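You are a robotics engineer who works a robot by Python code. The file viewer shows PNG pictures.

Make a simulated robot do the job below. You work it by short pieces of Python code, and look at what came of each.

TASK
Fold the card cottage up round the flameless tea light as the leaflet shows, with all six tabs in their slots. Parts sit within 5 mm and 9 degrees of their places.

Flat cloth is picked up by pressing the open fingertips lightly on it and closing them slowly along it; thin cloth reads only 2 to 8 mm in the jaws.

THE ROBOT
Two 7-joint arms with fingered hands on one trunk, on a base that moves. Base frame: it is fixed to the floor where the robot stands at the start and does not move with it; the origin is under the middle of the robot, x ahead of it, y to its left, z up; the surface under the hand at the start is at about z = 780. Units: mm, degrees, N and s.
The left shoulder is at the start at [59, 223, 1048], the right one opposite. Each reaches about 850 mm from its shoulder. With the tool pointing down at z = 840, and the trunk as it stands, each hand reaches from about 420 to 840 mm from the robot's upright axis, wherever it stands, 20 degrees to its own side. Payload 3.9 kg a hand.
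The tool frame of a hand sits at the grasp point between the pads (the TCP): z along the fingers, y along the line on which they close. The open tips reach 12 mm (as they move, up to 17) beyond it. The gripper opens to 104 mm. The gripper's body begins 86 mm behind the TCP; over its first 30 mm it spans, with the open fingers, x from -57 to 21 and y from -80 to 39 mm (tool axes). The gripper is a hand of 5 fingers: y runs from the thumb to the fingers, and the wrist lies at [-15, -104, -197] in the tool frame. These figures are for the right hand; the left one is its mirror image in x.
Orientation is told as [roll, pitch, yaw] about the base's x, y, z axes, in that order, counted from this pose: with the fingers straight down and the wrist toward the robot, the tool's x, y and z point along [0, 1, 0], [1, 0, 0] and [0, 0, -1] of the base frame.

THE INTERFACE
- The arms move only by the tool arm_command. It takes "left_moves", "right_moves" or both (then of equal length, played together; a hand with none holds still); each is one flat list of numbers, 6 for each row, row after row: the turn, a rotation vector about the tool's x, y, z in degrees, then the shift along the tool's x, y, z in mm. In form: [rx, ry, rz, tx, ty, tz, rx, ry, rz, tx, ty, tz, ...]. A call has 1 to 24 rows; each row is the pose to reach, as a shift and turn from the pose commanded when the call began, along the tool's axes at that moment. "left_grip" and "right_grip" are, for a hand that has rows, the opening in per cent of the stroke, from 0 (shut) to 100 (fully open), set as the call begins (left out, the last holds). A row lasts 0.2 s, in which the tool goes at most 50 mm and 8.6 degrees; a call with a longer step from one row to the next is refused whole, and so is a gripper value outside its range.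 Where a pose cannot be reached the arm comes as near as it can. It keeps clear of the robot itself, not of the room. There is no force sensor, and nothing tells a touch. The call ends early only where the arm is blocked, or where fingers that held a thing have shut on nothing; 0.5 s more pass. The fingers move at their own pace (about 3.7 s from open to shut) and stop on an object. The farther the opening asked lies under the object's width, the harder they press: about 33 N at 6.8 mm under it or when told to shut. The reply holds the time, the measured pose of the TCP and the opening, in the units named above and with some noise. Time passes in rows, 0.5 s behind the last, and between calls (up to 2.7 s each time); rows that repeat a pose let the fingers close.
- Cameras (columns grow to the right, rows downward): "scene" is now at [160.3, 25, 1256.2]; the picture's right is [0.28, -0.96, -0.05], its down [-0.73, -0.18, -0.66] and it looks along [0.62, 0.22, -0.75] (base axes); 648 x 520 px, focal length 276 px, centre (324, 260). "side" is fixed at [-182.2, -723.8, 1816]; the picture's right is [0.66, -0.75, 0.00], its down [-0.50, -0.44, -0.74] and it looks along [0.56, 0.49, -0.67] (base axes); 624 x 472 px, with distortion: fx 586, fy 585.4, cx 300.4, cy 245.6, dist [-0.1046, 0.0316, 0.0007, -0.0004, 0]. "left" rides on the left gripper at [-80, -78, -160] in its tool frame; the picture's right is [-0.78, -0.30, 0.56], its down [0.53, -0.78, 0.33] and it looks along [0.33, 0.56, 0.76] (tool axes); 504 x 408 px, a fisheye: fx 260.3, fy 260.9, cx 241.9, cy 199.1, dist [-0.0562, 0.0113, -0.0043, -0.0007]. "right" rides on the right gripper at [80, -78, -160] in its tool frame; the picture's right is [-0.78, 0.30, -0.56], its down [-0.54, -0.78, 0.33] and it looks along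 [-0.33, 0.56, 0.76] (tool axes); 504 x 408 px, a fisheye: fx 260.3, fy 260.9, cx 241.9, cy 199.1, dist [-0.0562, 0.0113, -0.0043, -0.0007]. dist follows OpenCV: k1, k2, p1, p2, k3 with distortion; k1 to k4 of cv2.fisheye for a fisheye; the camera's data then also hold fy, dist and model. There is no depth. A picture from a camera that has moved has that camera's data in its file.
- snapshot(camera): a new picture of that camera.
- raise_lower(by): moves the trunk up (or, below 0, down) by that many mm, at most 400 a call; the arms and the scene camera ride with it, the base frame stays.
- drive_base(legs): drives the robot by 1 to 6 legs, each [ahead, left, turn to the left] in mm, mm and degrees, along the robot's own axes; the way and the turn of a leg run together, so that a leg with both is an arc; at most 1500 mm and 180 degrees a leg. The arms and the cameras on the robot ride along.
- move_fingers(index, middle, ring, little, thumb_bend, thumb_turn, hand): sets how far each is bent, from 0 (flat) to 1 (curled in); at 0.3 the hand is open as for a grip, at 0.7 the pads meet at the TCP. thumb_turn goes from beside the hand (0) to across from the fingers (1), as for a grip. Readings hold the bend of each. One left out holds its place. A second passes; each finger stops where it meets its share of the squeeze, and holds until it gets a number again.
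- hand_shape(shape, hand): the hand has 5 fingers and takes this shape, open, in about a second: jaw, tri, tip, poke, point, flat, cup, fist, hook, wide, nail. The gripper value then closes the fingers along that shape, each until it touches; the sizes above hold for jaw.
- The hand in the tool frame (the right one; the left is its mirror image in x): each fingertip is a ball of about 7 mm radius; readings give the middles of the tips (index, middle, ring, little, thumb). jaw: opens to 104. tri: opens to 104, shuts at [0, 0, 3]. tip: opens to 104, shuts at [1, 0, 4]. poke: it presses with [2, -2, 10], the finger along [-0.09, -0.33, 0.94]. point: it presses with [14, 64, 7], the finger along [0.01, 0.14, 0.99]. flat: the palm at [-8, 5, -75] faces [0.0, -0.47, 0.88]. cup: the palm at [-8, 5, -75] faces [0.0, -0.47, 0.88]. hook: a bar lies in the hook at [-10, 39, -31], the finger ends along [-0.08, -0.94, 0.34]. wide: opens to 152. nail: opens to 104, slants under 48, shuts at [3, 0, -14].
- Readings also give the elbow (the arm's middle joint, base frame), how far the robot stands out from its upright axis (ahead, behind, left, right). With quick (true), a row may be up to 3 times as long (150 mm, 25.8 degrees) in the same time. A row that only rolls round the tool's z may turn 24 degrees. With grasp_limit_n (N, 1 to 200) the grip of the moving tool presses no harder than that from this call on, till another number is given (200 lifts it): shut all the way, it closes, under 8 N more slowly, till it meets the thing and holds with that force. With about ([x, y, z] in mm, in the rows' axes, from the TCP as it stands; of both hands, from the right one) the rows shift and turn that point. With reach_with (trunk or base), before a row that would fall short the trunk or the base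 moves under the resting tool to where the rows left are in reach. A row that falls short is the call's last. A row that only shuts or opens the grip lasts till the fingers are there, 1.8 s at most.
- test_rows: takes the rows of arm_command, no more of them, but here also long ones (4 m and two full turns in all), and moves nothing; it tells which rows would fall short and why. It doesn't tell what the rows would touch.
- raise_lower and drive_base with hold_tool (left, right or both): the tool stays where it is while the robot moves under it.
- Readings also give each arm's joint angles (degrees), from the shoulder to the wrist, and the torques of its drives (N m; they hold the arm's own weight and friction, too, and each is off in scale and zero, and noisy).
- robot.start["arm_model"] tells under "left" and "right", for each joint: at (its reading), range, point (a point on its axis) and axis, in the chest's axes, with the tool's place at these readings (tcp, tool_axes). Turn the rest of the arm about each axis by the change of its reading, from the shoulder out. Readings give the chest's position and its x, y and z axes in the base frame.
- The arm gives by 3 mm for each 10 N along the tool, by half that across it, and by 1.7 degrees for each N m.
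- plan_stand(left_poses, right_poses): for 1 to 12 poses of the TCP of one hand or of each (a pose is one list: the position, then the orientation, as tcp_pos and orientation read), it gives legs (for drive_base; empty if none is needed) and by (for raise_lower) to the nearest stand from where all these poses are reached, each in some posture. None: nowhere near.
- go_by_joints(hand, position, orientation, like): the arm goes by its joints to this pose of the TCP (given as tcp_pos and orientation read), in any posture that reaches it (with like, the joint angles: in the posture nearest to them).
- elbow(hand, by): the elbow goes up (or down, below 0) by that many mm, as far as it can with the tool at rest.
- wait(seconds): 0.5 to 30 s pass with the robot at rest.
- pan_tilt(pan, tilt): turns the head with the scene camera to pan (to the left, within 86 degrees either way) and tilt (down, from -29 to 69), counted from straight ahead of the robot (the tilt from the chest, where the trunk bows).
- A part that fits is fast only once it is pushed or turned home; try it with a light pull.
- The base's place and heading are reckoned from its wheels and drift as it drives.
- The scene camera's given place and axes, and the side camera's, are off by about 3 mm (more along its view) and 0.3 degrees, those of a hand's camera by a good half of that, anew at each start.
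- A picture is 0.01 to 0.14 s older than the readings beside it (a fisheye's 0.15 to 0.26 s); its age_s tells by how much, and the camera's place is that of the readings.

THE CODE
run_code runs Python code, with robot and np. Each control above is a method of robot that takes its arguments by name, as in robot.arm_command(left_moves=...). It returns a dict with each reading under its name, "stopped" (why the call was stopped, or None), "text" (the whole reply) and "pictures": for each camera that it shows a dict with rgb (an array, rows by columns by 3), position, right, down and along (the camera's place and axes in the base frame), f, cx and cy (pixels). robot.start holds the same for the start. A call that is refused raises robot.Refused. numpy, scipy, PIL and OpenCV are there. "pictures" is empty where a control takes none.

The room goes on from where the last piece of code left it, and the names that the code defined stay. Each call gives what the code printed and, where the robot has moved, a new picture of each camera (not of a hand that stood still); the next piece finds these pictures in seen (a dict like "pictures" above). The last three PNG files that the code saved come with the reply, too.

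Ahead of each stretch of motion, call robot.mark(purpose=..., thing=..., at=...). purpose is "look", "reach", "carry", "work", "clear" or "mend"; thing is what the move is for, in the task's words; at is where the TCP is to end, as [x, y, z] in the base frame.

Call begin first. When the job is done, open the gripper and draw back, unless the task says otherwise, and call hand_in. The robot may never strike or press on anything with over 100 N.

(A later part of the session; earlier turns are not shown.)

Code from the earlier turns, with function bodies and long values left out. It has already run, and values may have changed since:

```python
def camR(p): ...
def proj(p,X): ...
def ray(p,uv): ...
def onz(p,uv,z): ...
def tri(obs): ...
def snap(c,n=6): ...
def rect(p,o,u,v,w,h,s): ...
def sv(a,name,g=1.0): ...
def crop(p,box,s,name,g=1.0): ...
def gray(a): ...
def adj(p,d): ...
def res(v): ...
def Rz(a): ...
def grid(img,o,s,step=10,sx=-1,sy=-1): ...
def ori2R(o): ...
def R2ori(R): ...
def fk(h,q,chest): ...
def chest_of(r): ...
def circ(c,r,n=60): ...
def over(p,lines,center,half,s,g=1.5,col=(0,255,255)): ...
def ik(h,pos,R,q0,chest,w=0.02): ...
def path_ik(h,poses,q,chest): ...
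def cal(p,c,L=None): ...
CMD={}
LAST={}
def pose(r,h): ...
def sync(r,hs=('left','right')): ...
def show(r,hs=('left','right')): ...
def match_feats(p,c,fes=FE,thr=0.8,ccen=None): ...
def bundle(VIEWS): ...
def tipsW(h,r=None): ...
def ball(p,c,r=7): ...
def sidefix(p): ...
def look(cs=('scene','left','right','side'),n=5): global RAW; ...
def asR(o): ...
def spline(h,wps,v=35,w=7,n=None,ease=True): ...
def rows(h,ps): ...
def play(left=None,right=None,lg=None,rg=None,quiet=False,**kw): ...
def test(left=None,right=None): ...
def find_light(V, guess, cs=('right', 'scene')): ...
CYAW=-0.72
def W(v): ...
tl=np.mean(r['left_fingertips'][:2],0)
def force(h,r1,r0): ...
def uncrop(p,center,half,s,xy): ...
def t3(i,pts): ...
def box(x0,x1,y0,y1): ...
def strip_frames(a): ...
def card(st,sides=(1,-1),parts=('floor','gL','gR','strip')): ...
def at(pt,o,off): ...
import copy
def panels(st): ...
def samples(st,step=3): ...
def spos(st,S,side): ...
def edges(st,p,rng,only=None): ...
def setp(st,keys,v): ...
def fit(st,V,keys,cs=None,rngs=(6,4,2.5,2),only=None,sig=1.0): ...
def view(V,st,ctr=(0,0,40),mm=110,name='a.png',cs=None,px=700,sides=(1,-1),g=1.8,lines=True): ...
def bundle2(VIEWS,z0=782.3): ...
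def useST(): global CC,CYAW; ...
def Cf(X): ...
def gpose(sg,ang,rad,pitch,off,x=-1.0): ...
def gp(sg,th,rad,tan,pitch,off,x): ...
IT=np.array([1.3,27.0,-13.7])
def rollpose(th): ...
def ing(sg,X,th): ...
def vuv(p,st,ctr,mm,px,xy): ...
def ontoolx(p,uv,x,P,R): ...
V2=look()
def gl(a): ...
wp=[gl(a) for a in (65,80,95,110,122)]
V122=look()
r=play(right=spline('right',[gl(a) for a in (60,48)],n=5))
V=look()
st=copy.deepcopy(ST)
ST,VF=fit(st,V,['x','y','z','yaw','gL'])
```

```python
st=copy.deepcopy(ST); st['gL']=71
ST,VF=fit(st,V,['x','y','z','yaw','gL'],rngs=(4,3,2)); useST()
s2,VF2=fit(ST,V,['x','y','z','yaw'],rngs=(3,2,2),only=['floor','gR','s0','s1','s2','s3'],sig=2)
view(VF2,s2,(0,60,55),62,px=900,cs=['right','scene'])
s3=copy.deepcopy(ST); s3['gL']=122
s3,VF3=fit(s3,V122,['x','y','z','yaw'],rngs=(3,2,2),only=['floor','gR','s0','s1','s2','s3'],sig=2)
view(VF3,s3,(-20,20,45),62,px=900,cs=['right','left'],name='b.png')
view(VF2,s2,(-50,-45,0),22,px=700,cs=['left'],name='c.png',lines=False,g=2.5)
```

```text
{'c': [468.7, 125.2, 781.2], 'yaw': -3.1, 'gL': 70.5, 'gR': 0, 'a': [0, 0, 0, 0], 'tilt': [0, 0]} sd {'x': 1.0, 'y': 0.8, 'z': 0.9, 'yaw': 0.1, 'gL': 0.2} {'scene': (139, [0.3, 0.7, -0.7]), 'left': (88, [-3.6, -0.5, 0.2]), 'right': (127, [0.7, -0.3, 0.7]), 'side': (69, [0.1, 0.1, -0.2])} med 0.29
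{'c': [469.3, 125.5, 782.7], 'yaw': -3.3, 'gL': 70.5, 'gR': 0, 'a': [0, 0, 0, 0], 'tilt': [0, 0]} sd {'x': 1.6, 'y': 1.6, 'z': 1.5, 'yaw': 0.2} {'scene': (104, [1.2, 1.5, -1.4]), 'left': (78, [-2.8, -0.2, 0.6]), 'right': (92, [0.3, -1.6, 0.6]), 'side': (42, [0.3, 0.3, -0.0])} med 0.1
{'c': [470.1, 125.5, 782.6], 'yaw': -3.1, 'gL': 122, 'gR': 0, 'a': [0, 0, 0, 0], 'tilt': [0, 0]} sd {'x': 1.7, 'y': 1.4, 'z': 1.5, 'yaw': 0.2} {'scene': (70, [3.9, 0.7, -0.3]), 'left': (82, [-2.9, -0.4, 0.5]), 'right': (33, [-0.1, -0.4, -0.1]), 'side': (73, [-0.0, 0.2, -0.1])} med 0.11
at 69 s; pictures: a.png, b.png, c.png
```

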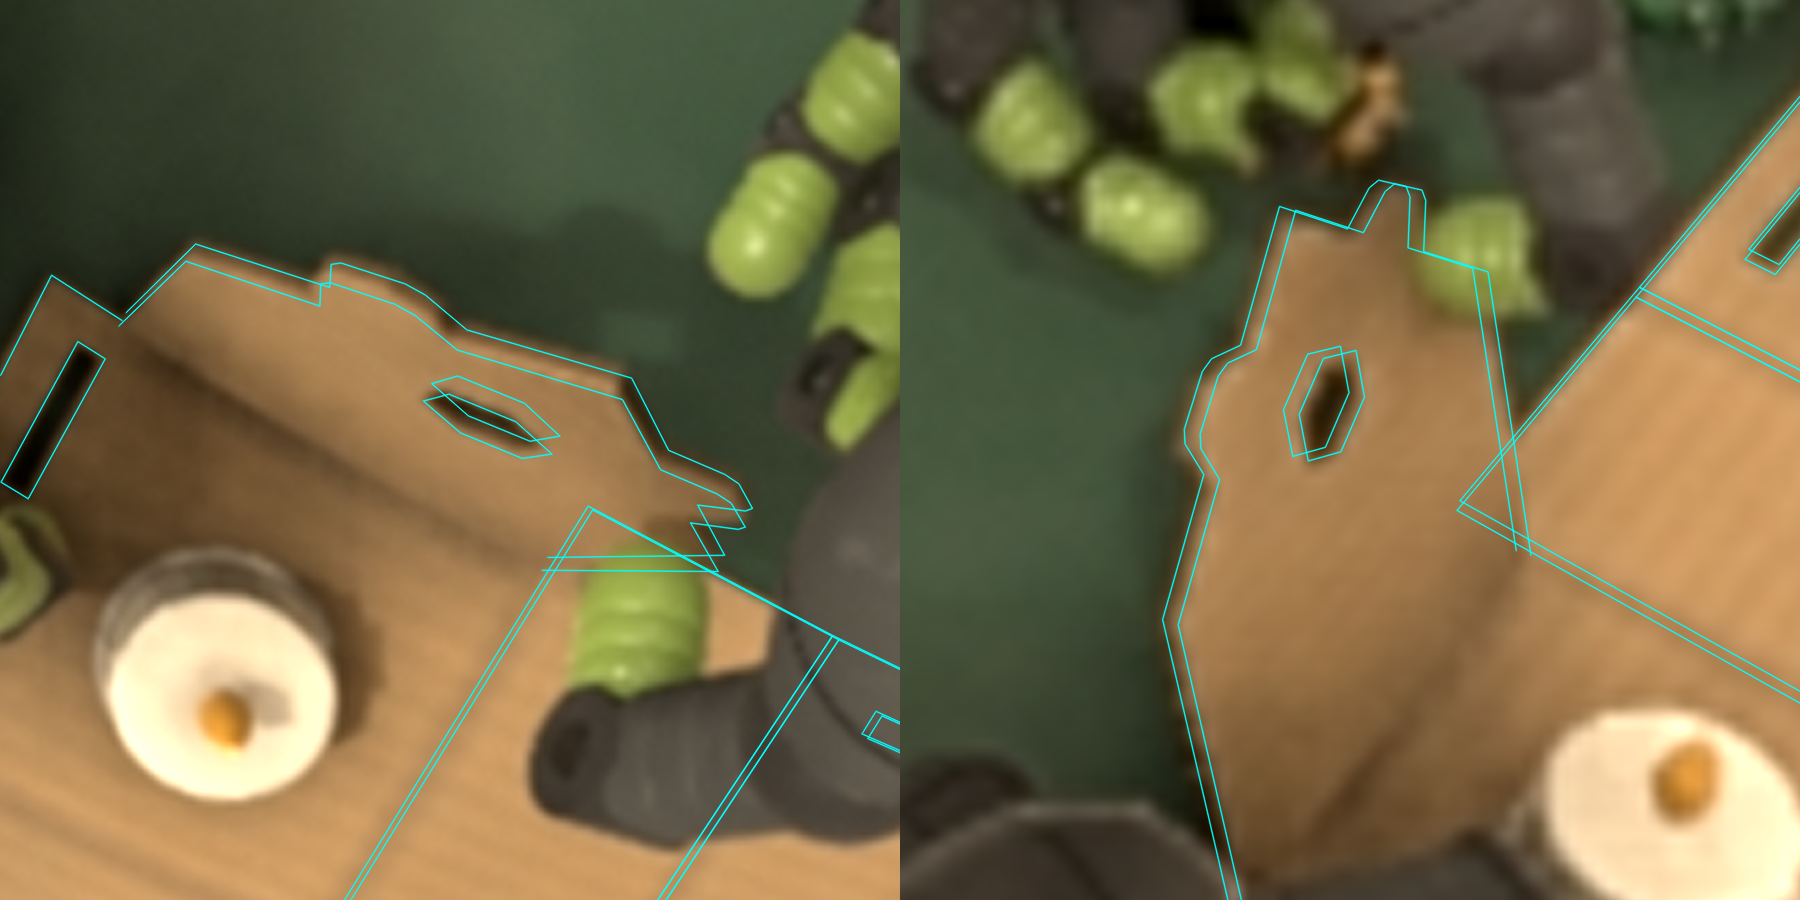

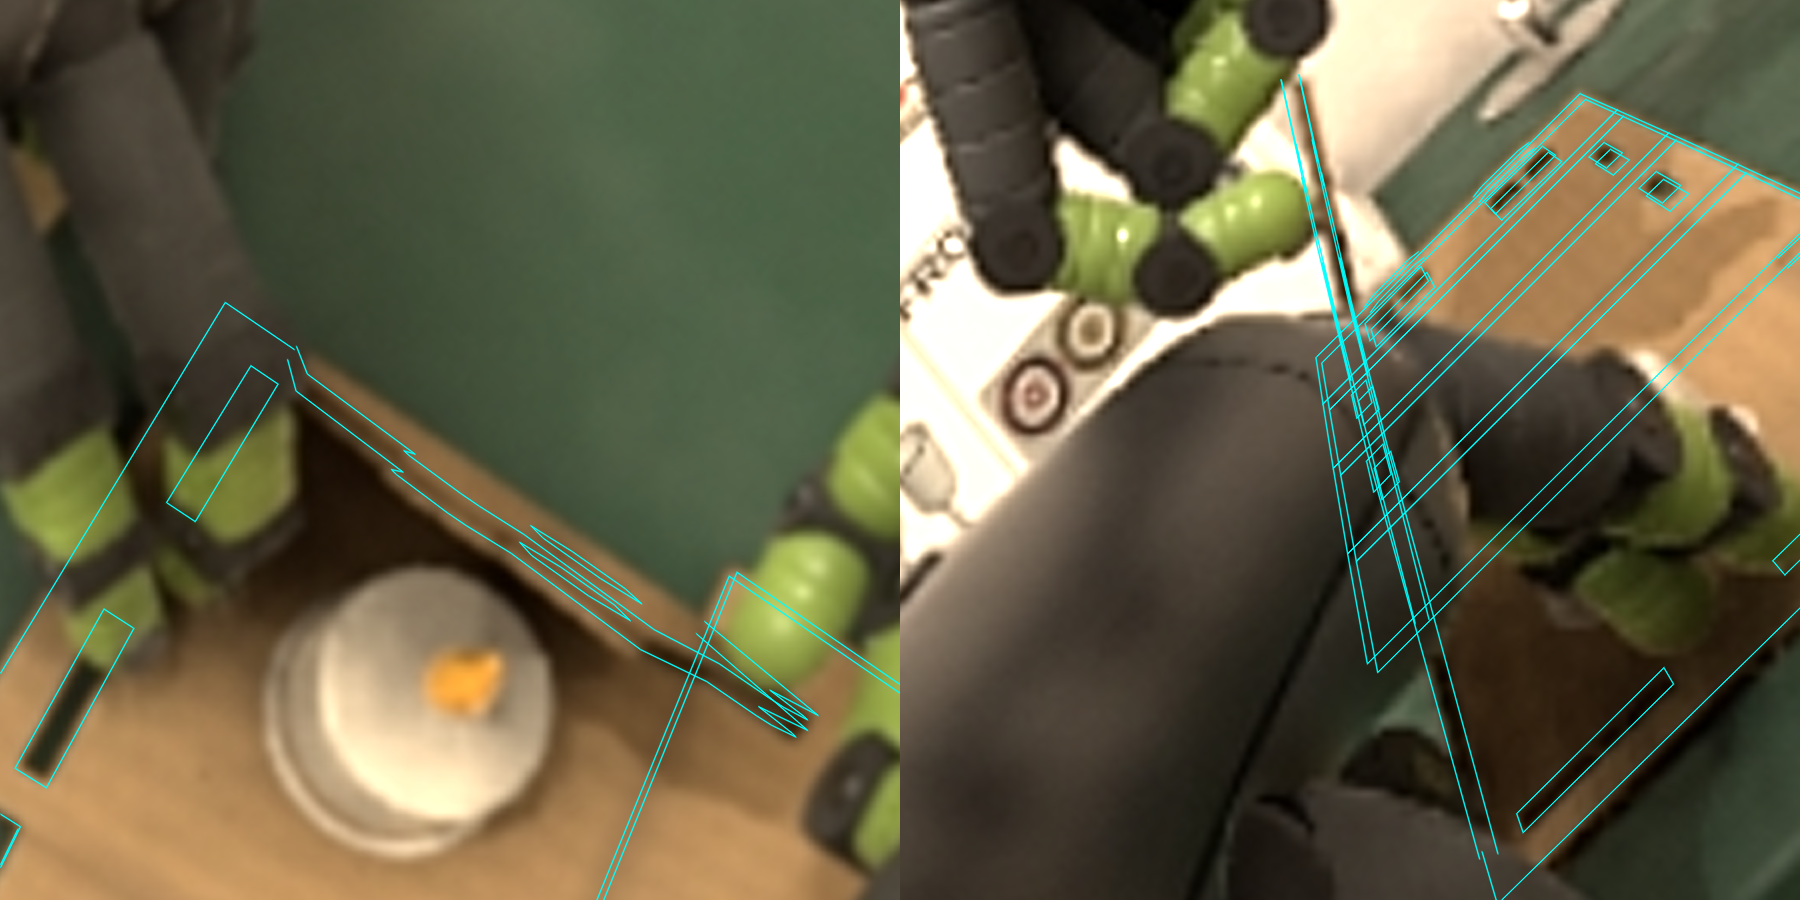

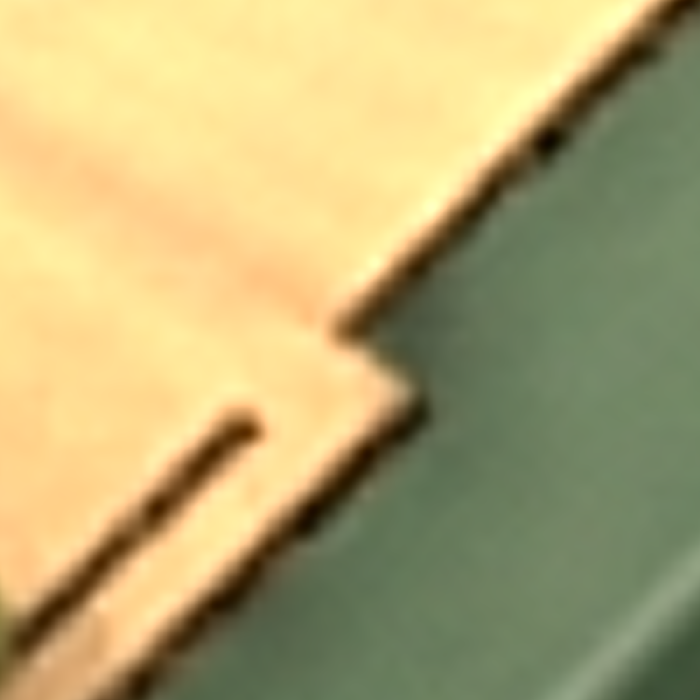

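```python
TH=2.4
tipL=CMD['left'][0]+CMD['left'][1]@tl
lp=spline('left',[at(tipL+[-2.0,0.8,0],[0,-35,-22],tl)],n=6)
def gl(a): return gp(1,a,np.interp(a,[50,90],[84,82.5]),-8.3,np.interp(a,[51,90,122,140],[26,17,4,-6]),IT,23)
rp=spline('right',[gl(a) for a in (65,80,95,110,122,133)],n=14)
test(lp+[lp[-1]]*8,rp)
robot.mark(purpose='work',thing='left gable of the card cottage',at=list(gl(133)[0]))
r=play(lp,rp)
V133=look(); st=copy.deepcopy(ST); st['gL']=133
s3,VF3=fit(st,V133,['x','y','z','yaw'],rngs=(4,3,2),only=['floor','gR','s0','s1','s2','s3'],sig=1.5)
view(VF3,s3,(-10,10,40),75,name='b.png')
```

```text
every row is in reach
left fingertips at the last pose, as now bent (base frame): [[422.0, 117.0, 784.0], [430.0, 133.0, 782.0], [355.0, 181.0, 792.0], [354.0, 193.0, 798.0], [335.0, 162.0, 715.0]]
right fingertips at the last pose, as now bent (base frame): [[492.0, 119.0, 848.0], [500.0, 86.0, 879.0], [516.0, 82.0, 887.0], [528.0, 80.0, 893.0], [489.0, 64.0, 847.0]]
t 72.5 stopped None
left [380.8, 142.9, 756.4] [0.2, -35.9, -22.3] open 102.8 q [32.0, 39.5, -61.5, 130.5, -4.3, -39.4, 44.2] 
   tips [[-8.4, 57.7, 3.0], [9.4, 58.5, 4.3], [25.1, -6.7, -54.7], [36.2, -8.3, -61.9], [0.4, -59.9, 2.2]] bend [0.3, 0.3, 0.95, 0.96, 0.3, 0.97] 
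   tau [3.93, 4.86, 1.72, 2.36, 0.27, -0.85, -0.14] cmd [380.  144.  750.8]
right [490.8, 92.3, 832.3] [0.2, -1.9, 86.9] open 39.2 q [78.6, 47.4, -67.0, 109.6, 83.2, -62.6, -6.6] 
   tips [[0.7, 26.2, -12.6], [-8.6, -3.7, -47.5], [-24.7, -7.6, -54.1], [-36.7, -8.5, -61.2], [0.5, -26.9, -14.0]] bend [0.65, 0.93, 0.95, 0.96, 0.43, 1.0] 
   tau [12.67, 2.6, 4.88, 1.87, 0.08, 0.61, 0.07] cmd [491.3  92.3 832.4]
{'c': [469.8, 125.0, 785.3], 'yaw': -3.1, 'gL': 133, 'gR': 0, 'a': [0, 0, 0, 0], 'tilt': [0, 0]} sd {'x': 1.2, 'y': 1.3, 'z': 1.7, 'yaw': 0.2} {'scene': (124, [0.8, 0.5, 0.3]), 'left': (113, [-1.0, 0.1, -6.8]), 'right': (20, [-0.6, -1.4, 1.6]), 'side': (54, [0.8, 0.5, 0.1])} med 0.25
at 73 s; pictures: scene, right, left, side, b.png
```

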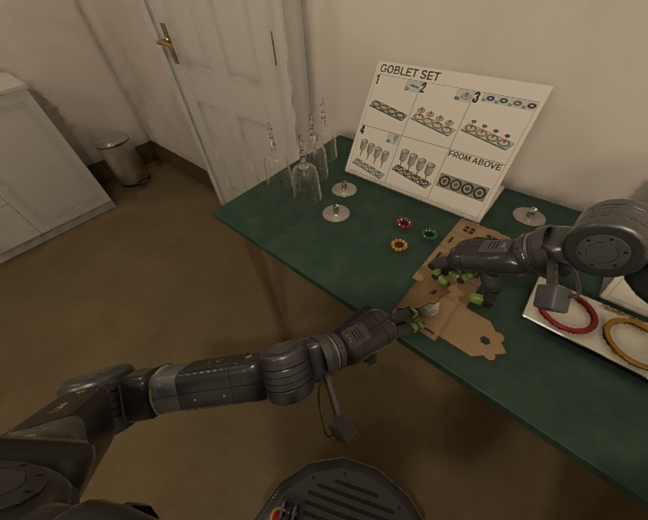

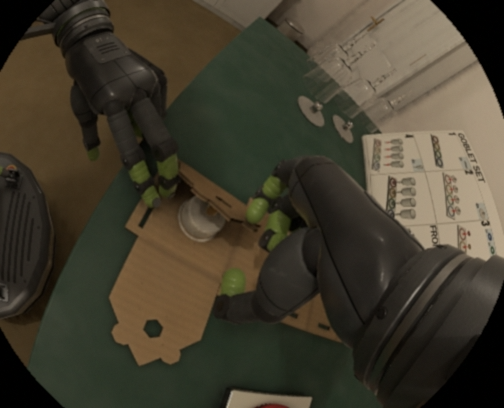

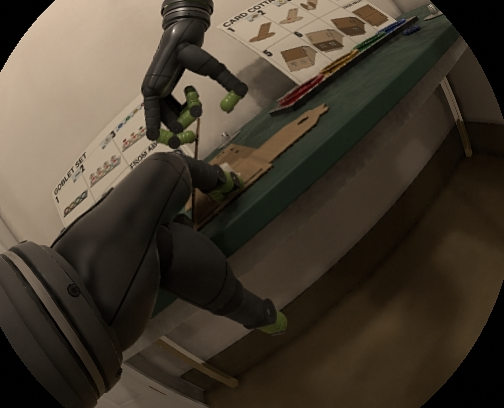

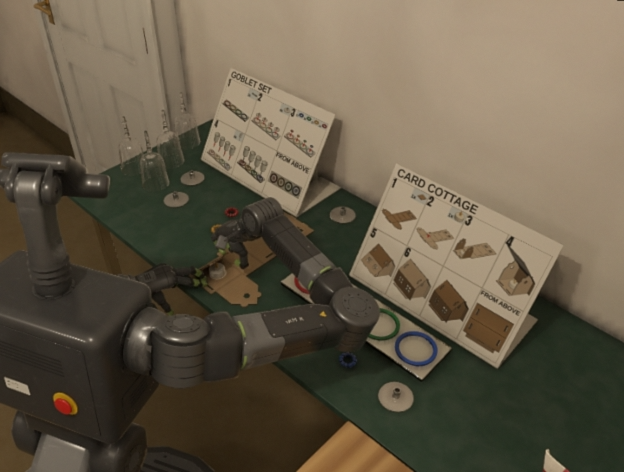

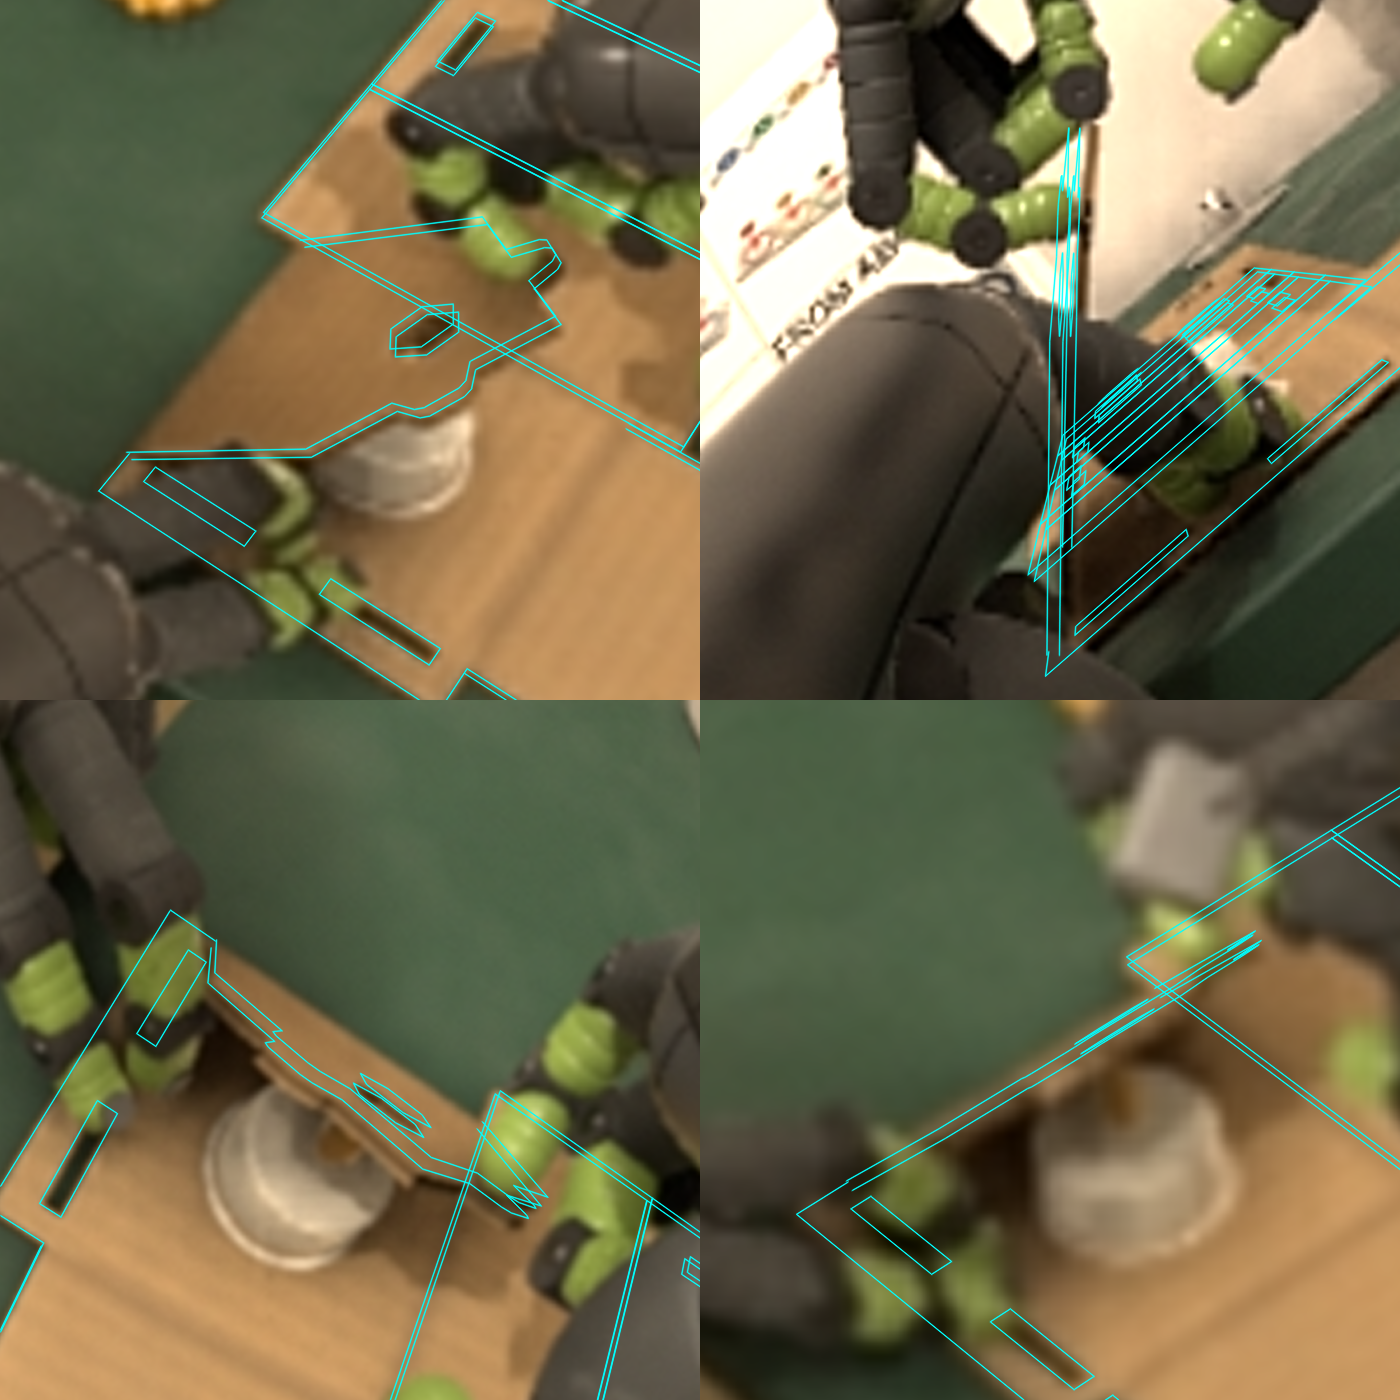

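```python
r=robot.wait(seconds=5)
robot.mark(purpose='work',thing='left gable of the card cottage',at=list(gl(72)[0]))
r=play(right=spline('right',[gl(a) for a in (120,105,90,72)],n=9))
V=look()
def fitg(st,V,k,cands,cs=('scene','right','side')):
    s0,VF=fit(st,V,['x','y','yaw'],cs=cs,rngs=(4,3,2),only=[n for n in ['floor','gL','gR','s0','s1','s2','s3'] if n!=k and not(n[0]=='g' and st[n]>5)],sig=1.5)
    sc=[]
    for a in cands:
        s=copy.deepcopy(s0); s[k]=a; n=0
        for c in cs:
            S,o=edges(s,VF[c],2,[k])
            if len(S): n+=np.exp(-(((proj(VF[c],spos(s,S,o[:,1])[0])-o[:,2:4])*o[:,4:6]).sum(1))**2).sum()
        sc.append(n)
    s0[k]=float(cands[int(np.argmax(sc))]); print(k,s0[k],dict(zip(cands.tolist(),np.round(sc).tolist())))
    return s0,VF
ST['c'][2]=782.4
ST,VF=fitg(ST,V,'gL',np.arange(70,98,1.)); VF['left']=V['left']
view(VF,ST,(0,40,50),75)
```

```text
t 79.8 stopped None
right [495.2, 172.9, 855.2] [0.2, 21.0, 86.8] open 40.8 q [93.9, 19.9, -76.2, 84.1, 83.7, -85.2, -1.3] 
   tips [[0.6, 26.8, -14.8], [-8.6, -3.7, -47.5], [-24.7, -7.6, -54.1], [-36.7, -8.5, -61.2], [0.5, -26.9, -14.0]] bend [0.65, 0.93, 0.95, 0.96, 0.43, 1.0] 
   tau [16.46, 1.05, 4.9, 1.96, -0.03, 0.45, 0.09] cmd [495.6 172.3 854.6]
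{'c': [470.4, 125.5, 782.4], 'yaw': -3.1, 'gL': 70.5, 'gR': 0, 'a': [0, 0, 0, 0], 'tilt': [0, 0]} sd {'x': 1.5, 'y': 1.5, 'yaw': 0.1} {'scene': (106, [1.0, 0.6, -1.5]), 'right': (77, [-1.1, -1.0, 0.4]), 'side': (41, [0.1, 0.3, 0.1])} med 0.08
gL 79.0 {70.0: 16.0, 71.0: 19.0, 72.0: 22.0, 73.0: 24.0, 74.0: 28.0, 75.0: 29.0, 76.0: 37.0, 77.0: 45.0, 78.0: 66.0, 79.0: 81.0, 80.0: 71.0, 81.0: 50.0, 82.0: 41.0, 83.0: 31.0, 84.0: 24.0, 85.0: 20.0, 86.0: 17.0, 87.0: 12.0, 88.0: 14.0, 89.0: 15.0, 90.0: 12.0, 91.0: 12.0, 92.0: 12.0, 93.0: 10.0, 94.0: 16.0, 95.0: 20.0, 96.0: 18.0, 97.0: 15.0}
at 80 s; pictures: scene, right, side, a.png
```

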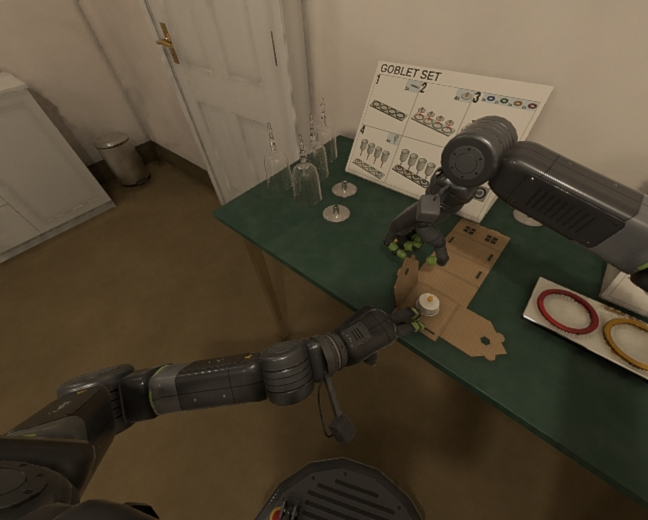

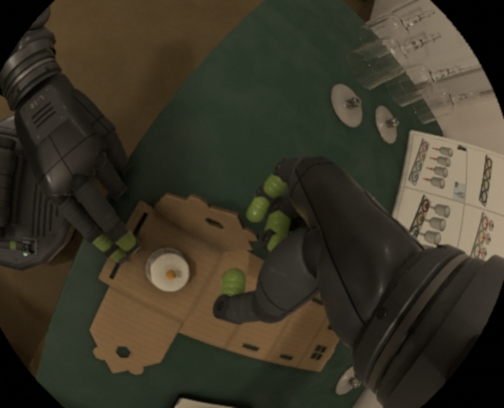

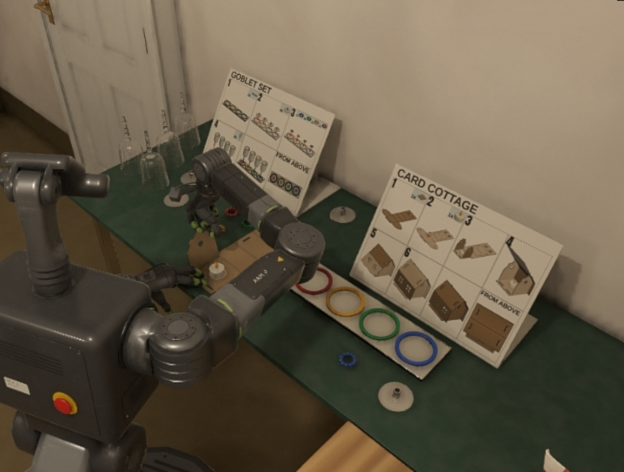

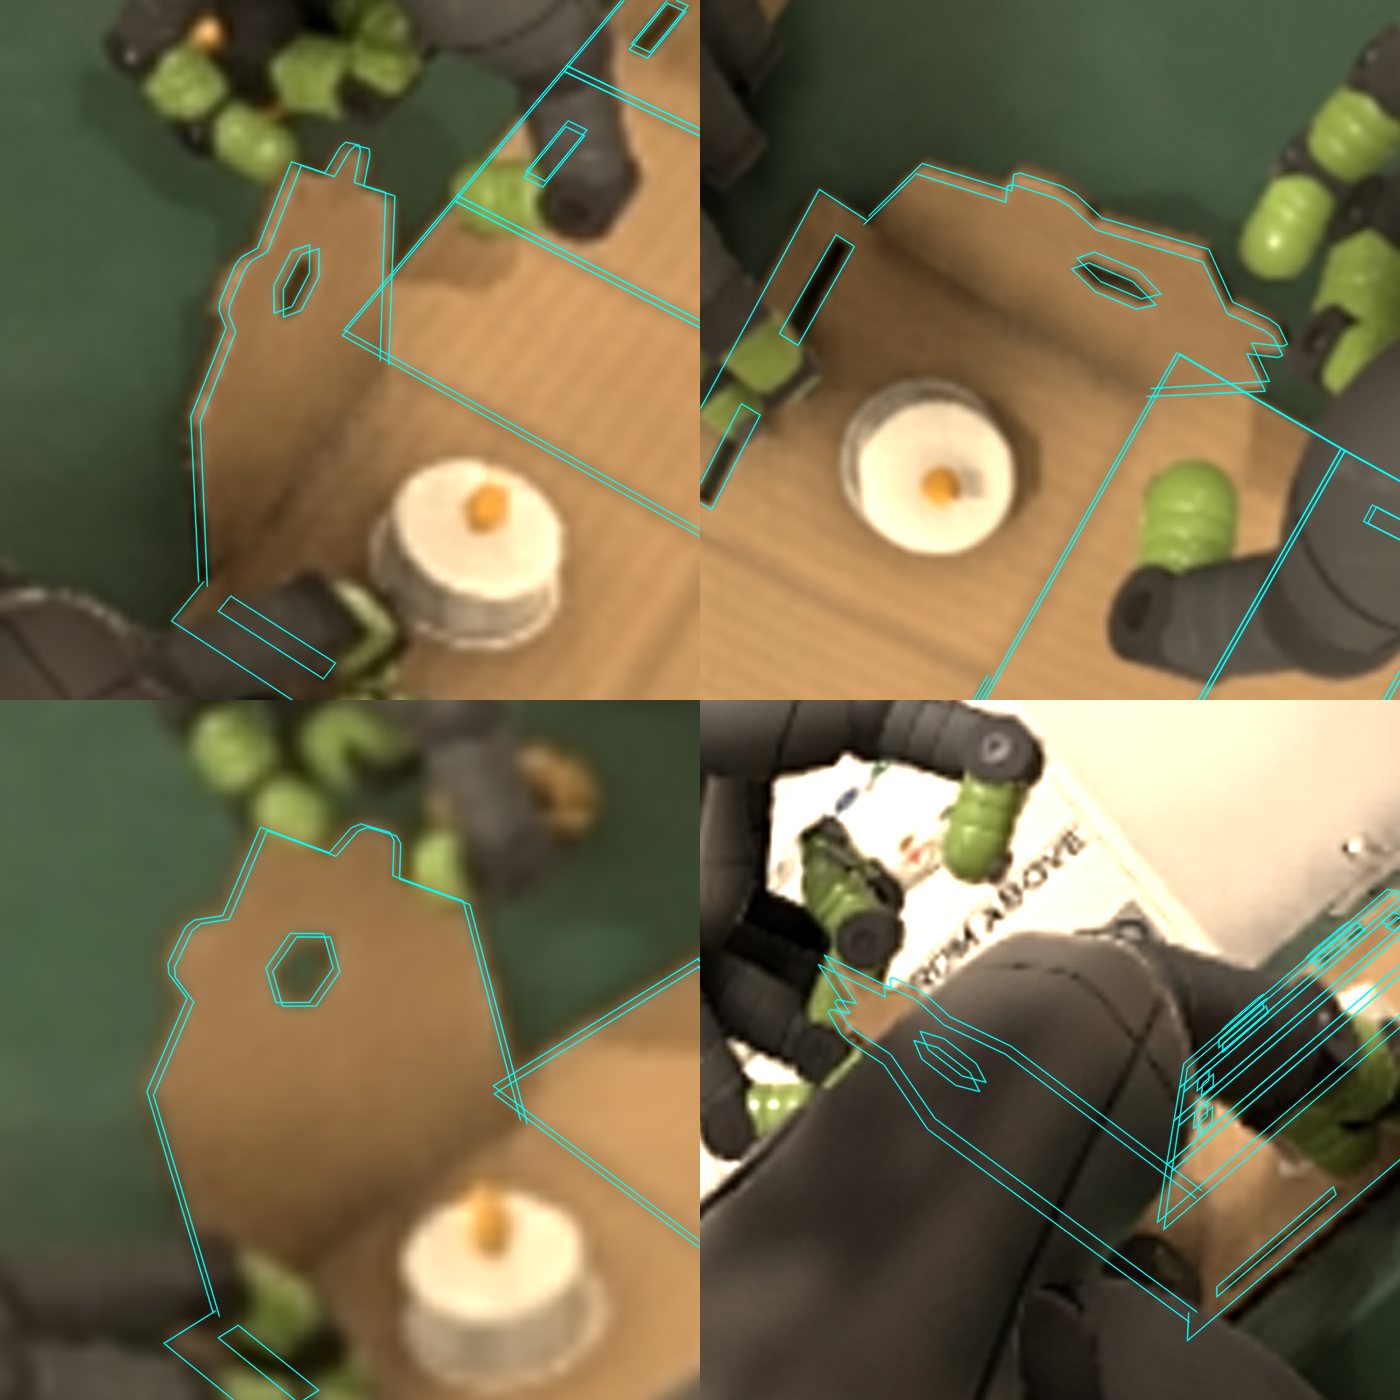

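```python
useST(); TT=np.array([0.5,-26.9,-14.0]); Y90=90+CYAW; O=[0,-11,Y90]
wp=[at(W([23,84,112]),[0,12,Y90],IT),at(W([16,45,126]),[0,2,Y90],IT),at(W([4,-120,75]),[0,-9,Y90],TT),at(W([0,-163,18]),O,TT),at(W([0,-160,6.3]),O,TT)]
robot.mark(purpose='reach',thing='right gable of the card cottage',at=list(wp[-1][0]))
rp=spline('right',wp,v=17); test(right=rp)
r=play(right=rp); r0=dict(LAST)
V=look(); ST,VF=fit(ST,V,['x','y','yaw','gL'],cs=['scene','right','side'],rngs=(4,3,2)); VF['left']=V['left']; useST()
print(Cf(tipsW('right')[4]).round(1))
view(VF,ST,(0,-152,5),32,px=600,sides=(1,))
```

```text
every row is in reach
right fingertips at the last pose, as now bent (base frame): [[464.0, 19.0, 799.0], [472.0, -18.0, 826.0], [488.0, -24.0, 833.0], [500.0, -27.0, 839.0], [461.0, -35.0, 790.0]]
t 83.9 stopped None
right [462.2, -6.9, 779.1] [-0.1, -10.9, 86.9] open 40.8 q [59.6, 70.5, -62.2, 121.2, 92.1, -42.2, -25.1] 
   tips [[0.6, 26.8, -14.8], [-8.6, -3.7, -47.5], [-24.7, -7.6, -54.1], [-36.7, -8.5, -61.2], [0.5, -26.9, -14.0]] bend [0.65, 0.93, 0.95, 0.96, 0.43, 1.0] 
   tau [8.4, 6.81, 4.29, 2.69, 0.34, 0.85, 0.03] cmd [463.7  -5.3 780.1]
{'c': [468.1, 125.0, 782.4], 'yaw': -3.1, 'gL': 78.8, 'gR': 0, 'a': [0, 0, 0, 0], 'tilt': [0, 0]} sd {'x': 1.5, 'y': 1.1, 'yaw': 0.1, 'gL': 0.3} {'scene': (174, [0.7, 0.5, -0.6]), 'right': (33, [-1.9, -1.0, 0.4]), 'side': (128, [0.3, 0.3, -0.2])} med 0.15
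[   0.7 -161.     5.4]
at 84 s; pictures: scene, right, side, a.png
```

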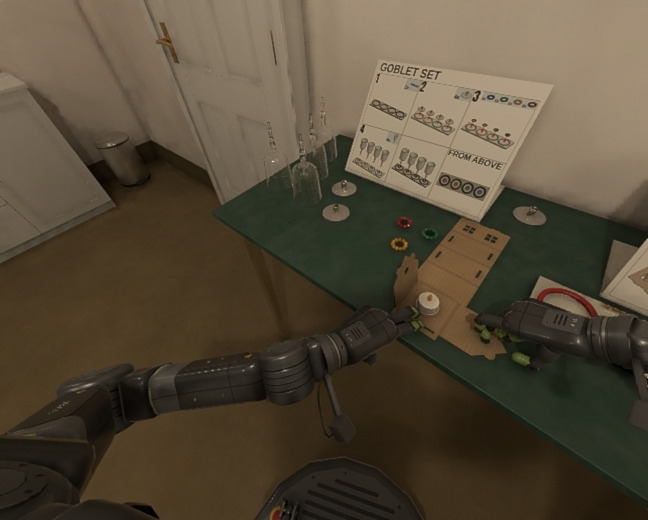

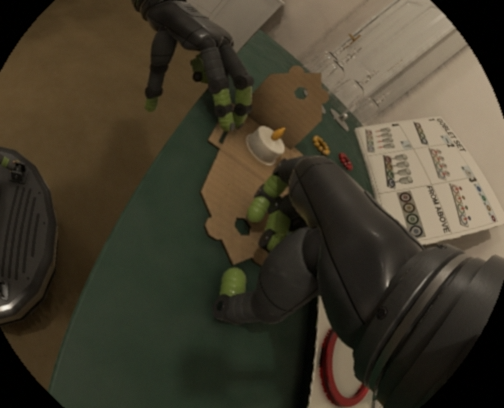

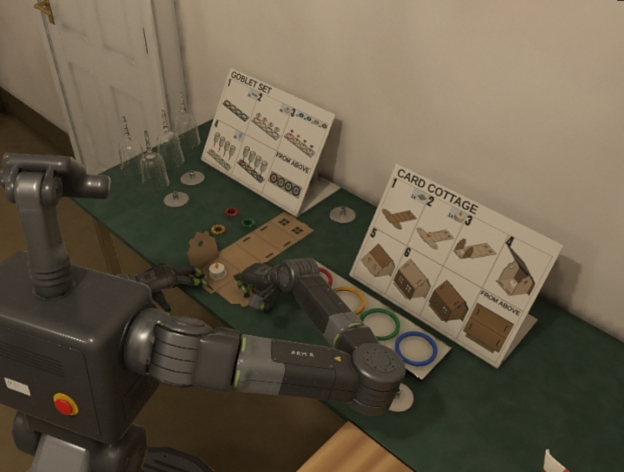

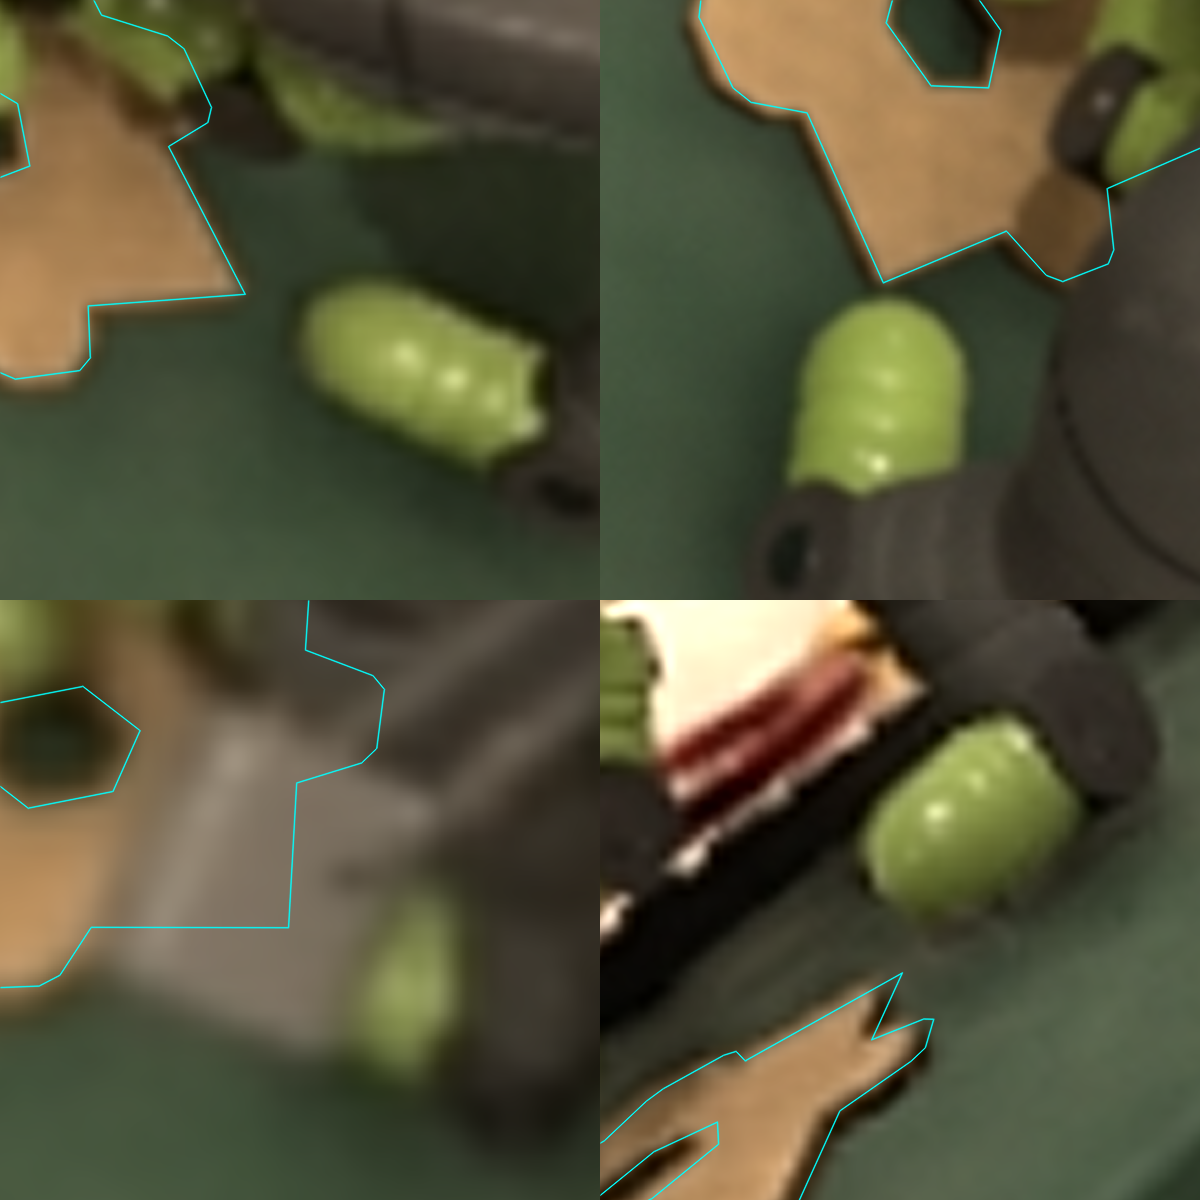

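```python
CC=np.array([470.2,125.4,782.4]); CYAW=-3.1
R11=ori2R([0,-11,Y90]); TN=TT+R11.T@Rz(CYAW)@np.array([0,4.5,-7])
pre=spline('right',[at(W([0,-154,5.6]),R11,TT),at(W([0,-148.5,5.6]),R11,TT)],n=4)
def lr(a):
    t=np.radians(a); rad=99.0-1.3*a/28
    return at(W([0,-(45+rad*np.cos(t)),-1.4+rad*np.sin(t)]),[0,-11-a*0.2,Y90],TN)
rp=pre+[lr(a) for a in (1.5,4,7.5,11.5,15.5,19.5,23,26,28)]
robot.mark(purpose='work',thing='right gable of the card cottage',at=list(rp[-1][0]))
r=play(right=rp); print(force('right',r,r0),Cf(tipsW('right')[4]).round(1))
V=look(); ST,VF=fitg(ST,V,'gR',np.arange(0,34,2.)); VF['left']=V['left']
view(VF,ST,(0,-125,35),50,px=600,sides=(1,))
```

```text
t 86.8 stopped None
right [465.8, 15.9, 827.1] [-0.1, -16.5, 87.0] open 41.3 q [63.6, 69.7, -60.2, 122.0, 96.4, -41.6, -23.7] 
   tips [[0.6, 26.8, -14.8], [-8.6, -3.7, -47.5], [-24.7, -7.6, -54.1], [-36.7, -8.5, -61.2], [2.2, -27.9, -15.5]] bend [0.65, 0.93, 0.95, 0.96, 0.43, 1.0] 
   tau [8.85, 3.69, 4.39, 3.14, 0.74, 1.23, 0.13] cmd [465.   18.9 827.7]
[-0.9  5.3 -1. ] [  -0.6 -140.7   51.6]
{'c': [468.5, 125.3, 782.4], 'yaw': -2.6, 'gL': 78.8, 'gR': 0, 'a': [0, 0, 0, 0], 'tilt': [0, 0]} sd {'x': 1.5, 'y': 2.0, 'yaw': 0.2} {'scene': (100, [0.2, -0.3, -1.0]), 'right': (17, [-0.4, 0.2, 0.8]), 'side': (78, [0.2, 0.1, -0.1])} med 0.15
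gR 26.0 {0.0: 0.0, 2.0: 0.0, 4.0: 1.0, 6.0: 1.0, 8.0: 3.0, 10.0: 8.0, 12.0: 12.0, 14.0: 10.0, 16.0: 12.0, 18.0: 9.0, 20.0: 11.0, 22.0: 11.0, 24.0: 20.0, 26.0: 44.0, 28.0: 36.0, 30.0: 34.0, 32.0: 14.0}
at 87 s; pictures: scene, right, side, a.png
```

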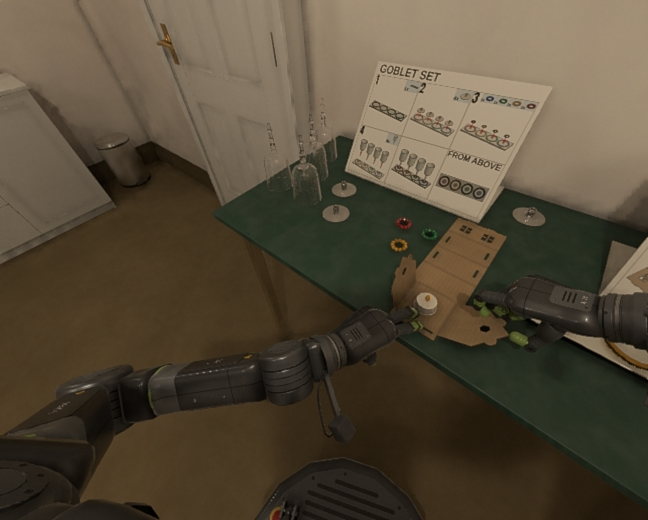

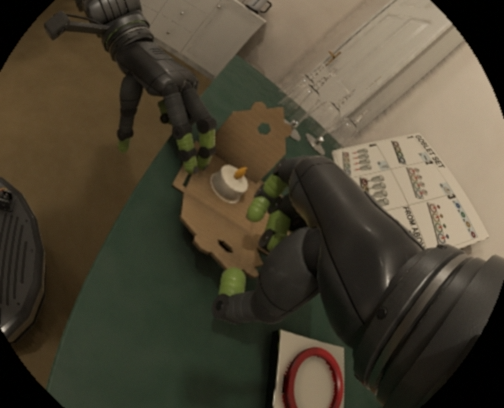

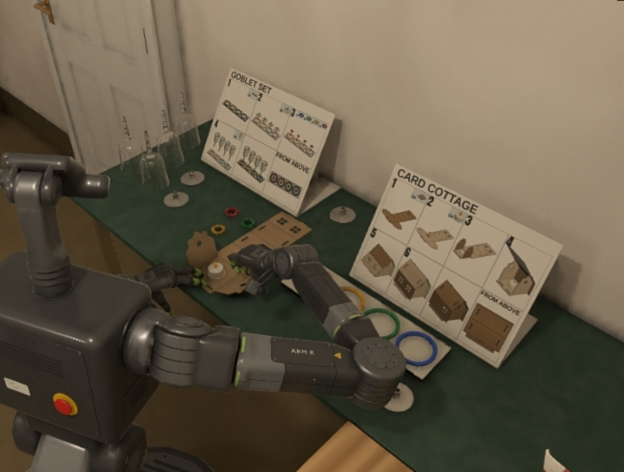

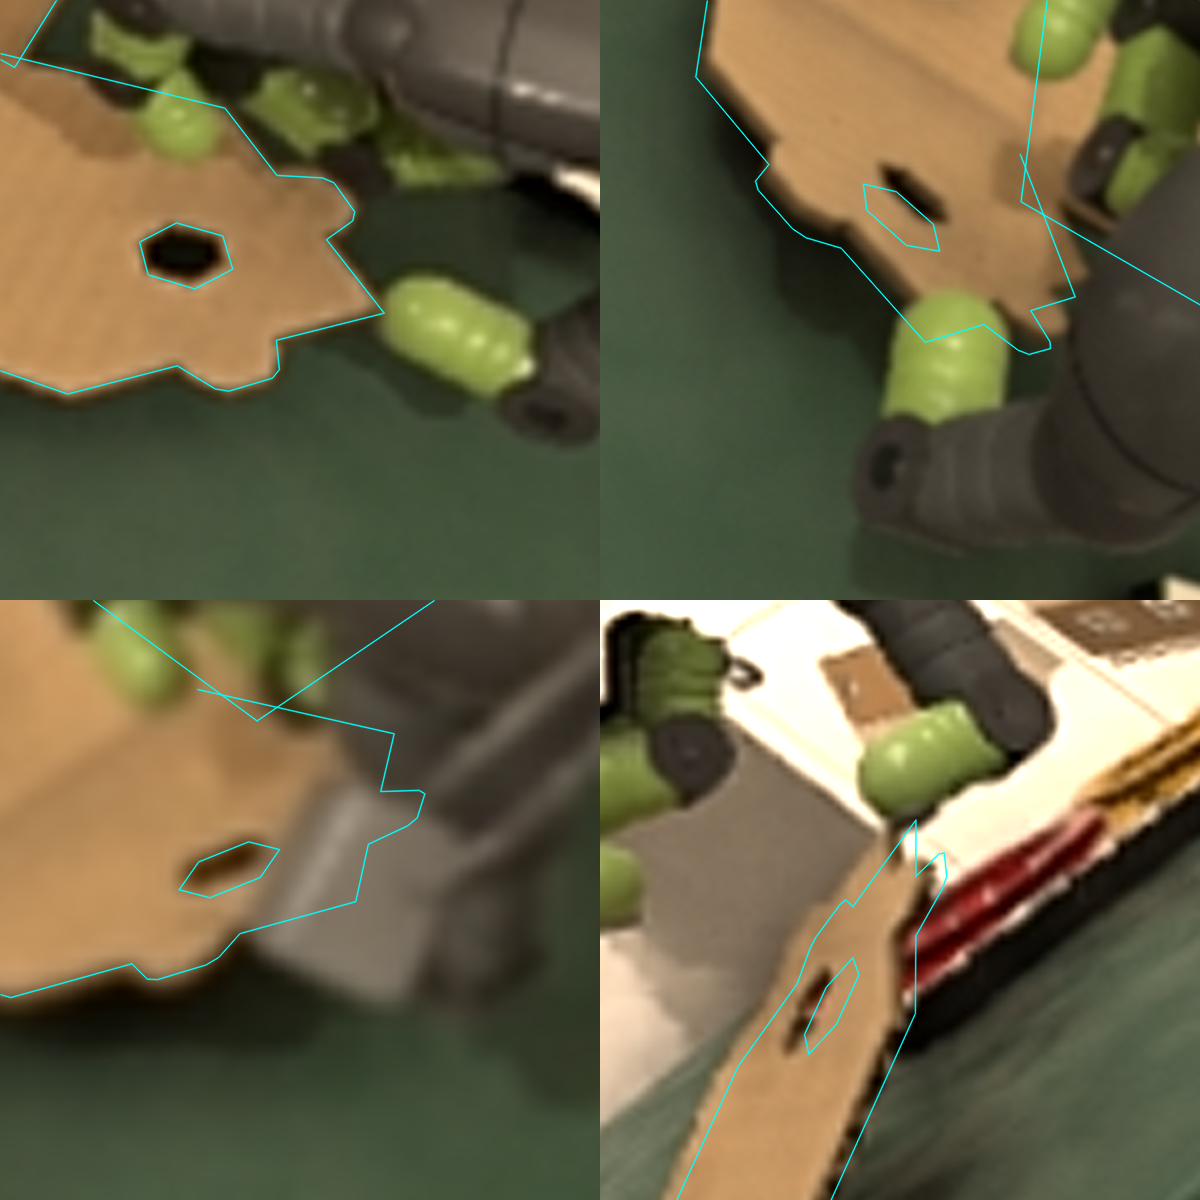

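```python
def score(st,V,cs,only=None,rng=2):
    n=0
    for c in cs:
        S,o=edges(st,V[c],rng,only)
        if len(S): n+=np.exp(-(((proj(V[c],spos(st,S,o[:,1])[0])-o[:,2:4])*o[:,4:6]).sum(1))**2/2).sum()
    return n
st=copy.deepcopy(ST); st['c'][:2]=[470,128]; st['yaw']=-1; st['gR']=27
ST,VF=fit(st,V,['x','y','yaw','gR','gL']); view(VF,ST,(40,0,30),160,px=700,sides=(1,))
```

```text
{'c': [467.6, 126.5, 782.4], 'yaw': -2.4, 'gL': 79.2, 'gR': 27.7, 'a': [0, 0, 0, 0], 'tilt': [0, 0]} sd {'x': 0.9, 'y': 0.8, 'yaw': 0.1, 'gR': 0.2, 'gL': 0.3} {'scene': (167, [1.0, -0.8, -0.6]), 'left': (153, [-0.7, 0.4, -11.8]), 'right': (79, [-0.2, 0.3, -2.0]), 'side': (136, [0.1, -0.0, -0.3])} med 0.29
at 87 s; pictures: a.png
```

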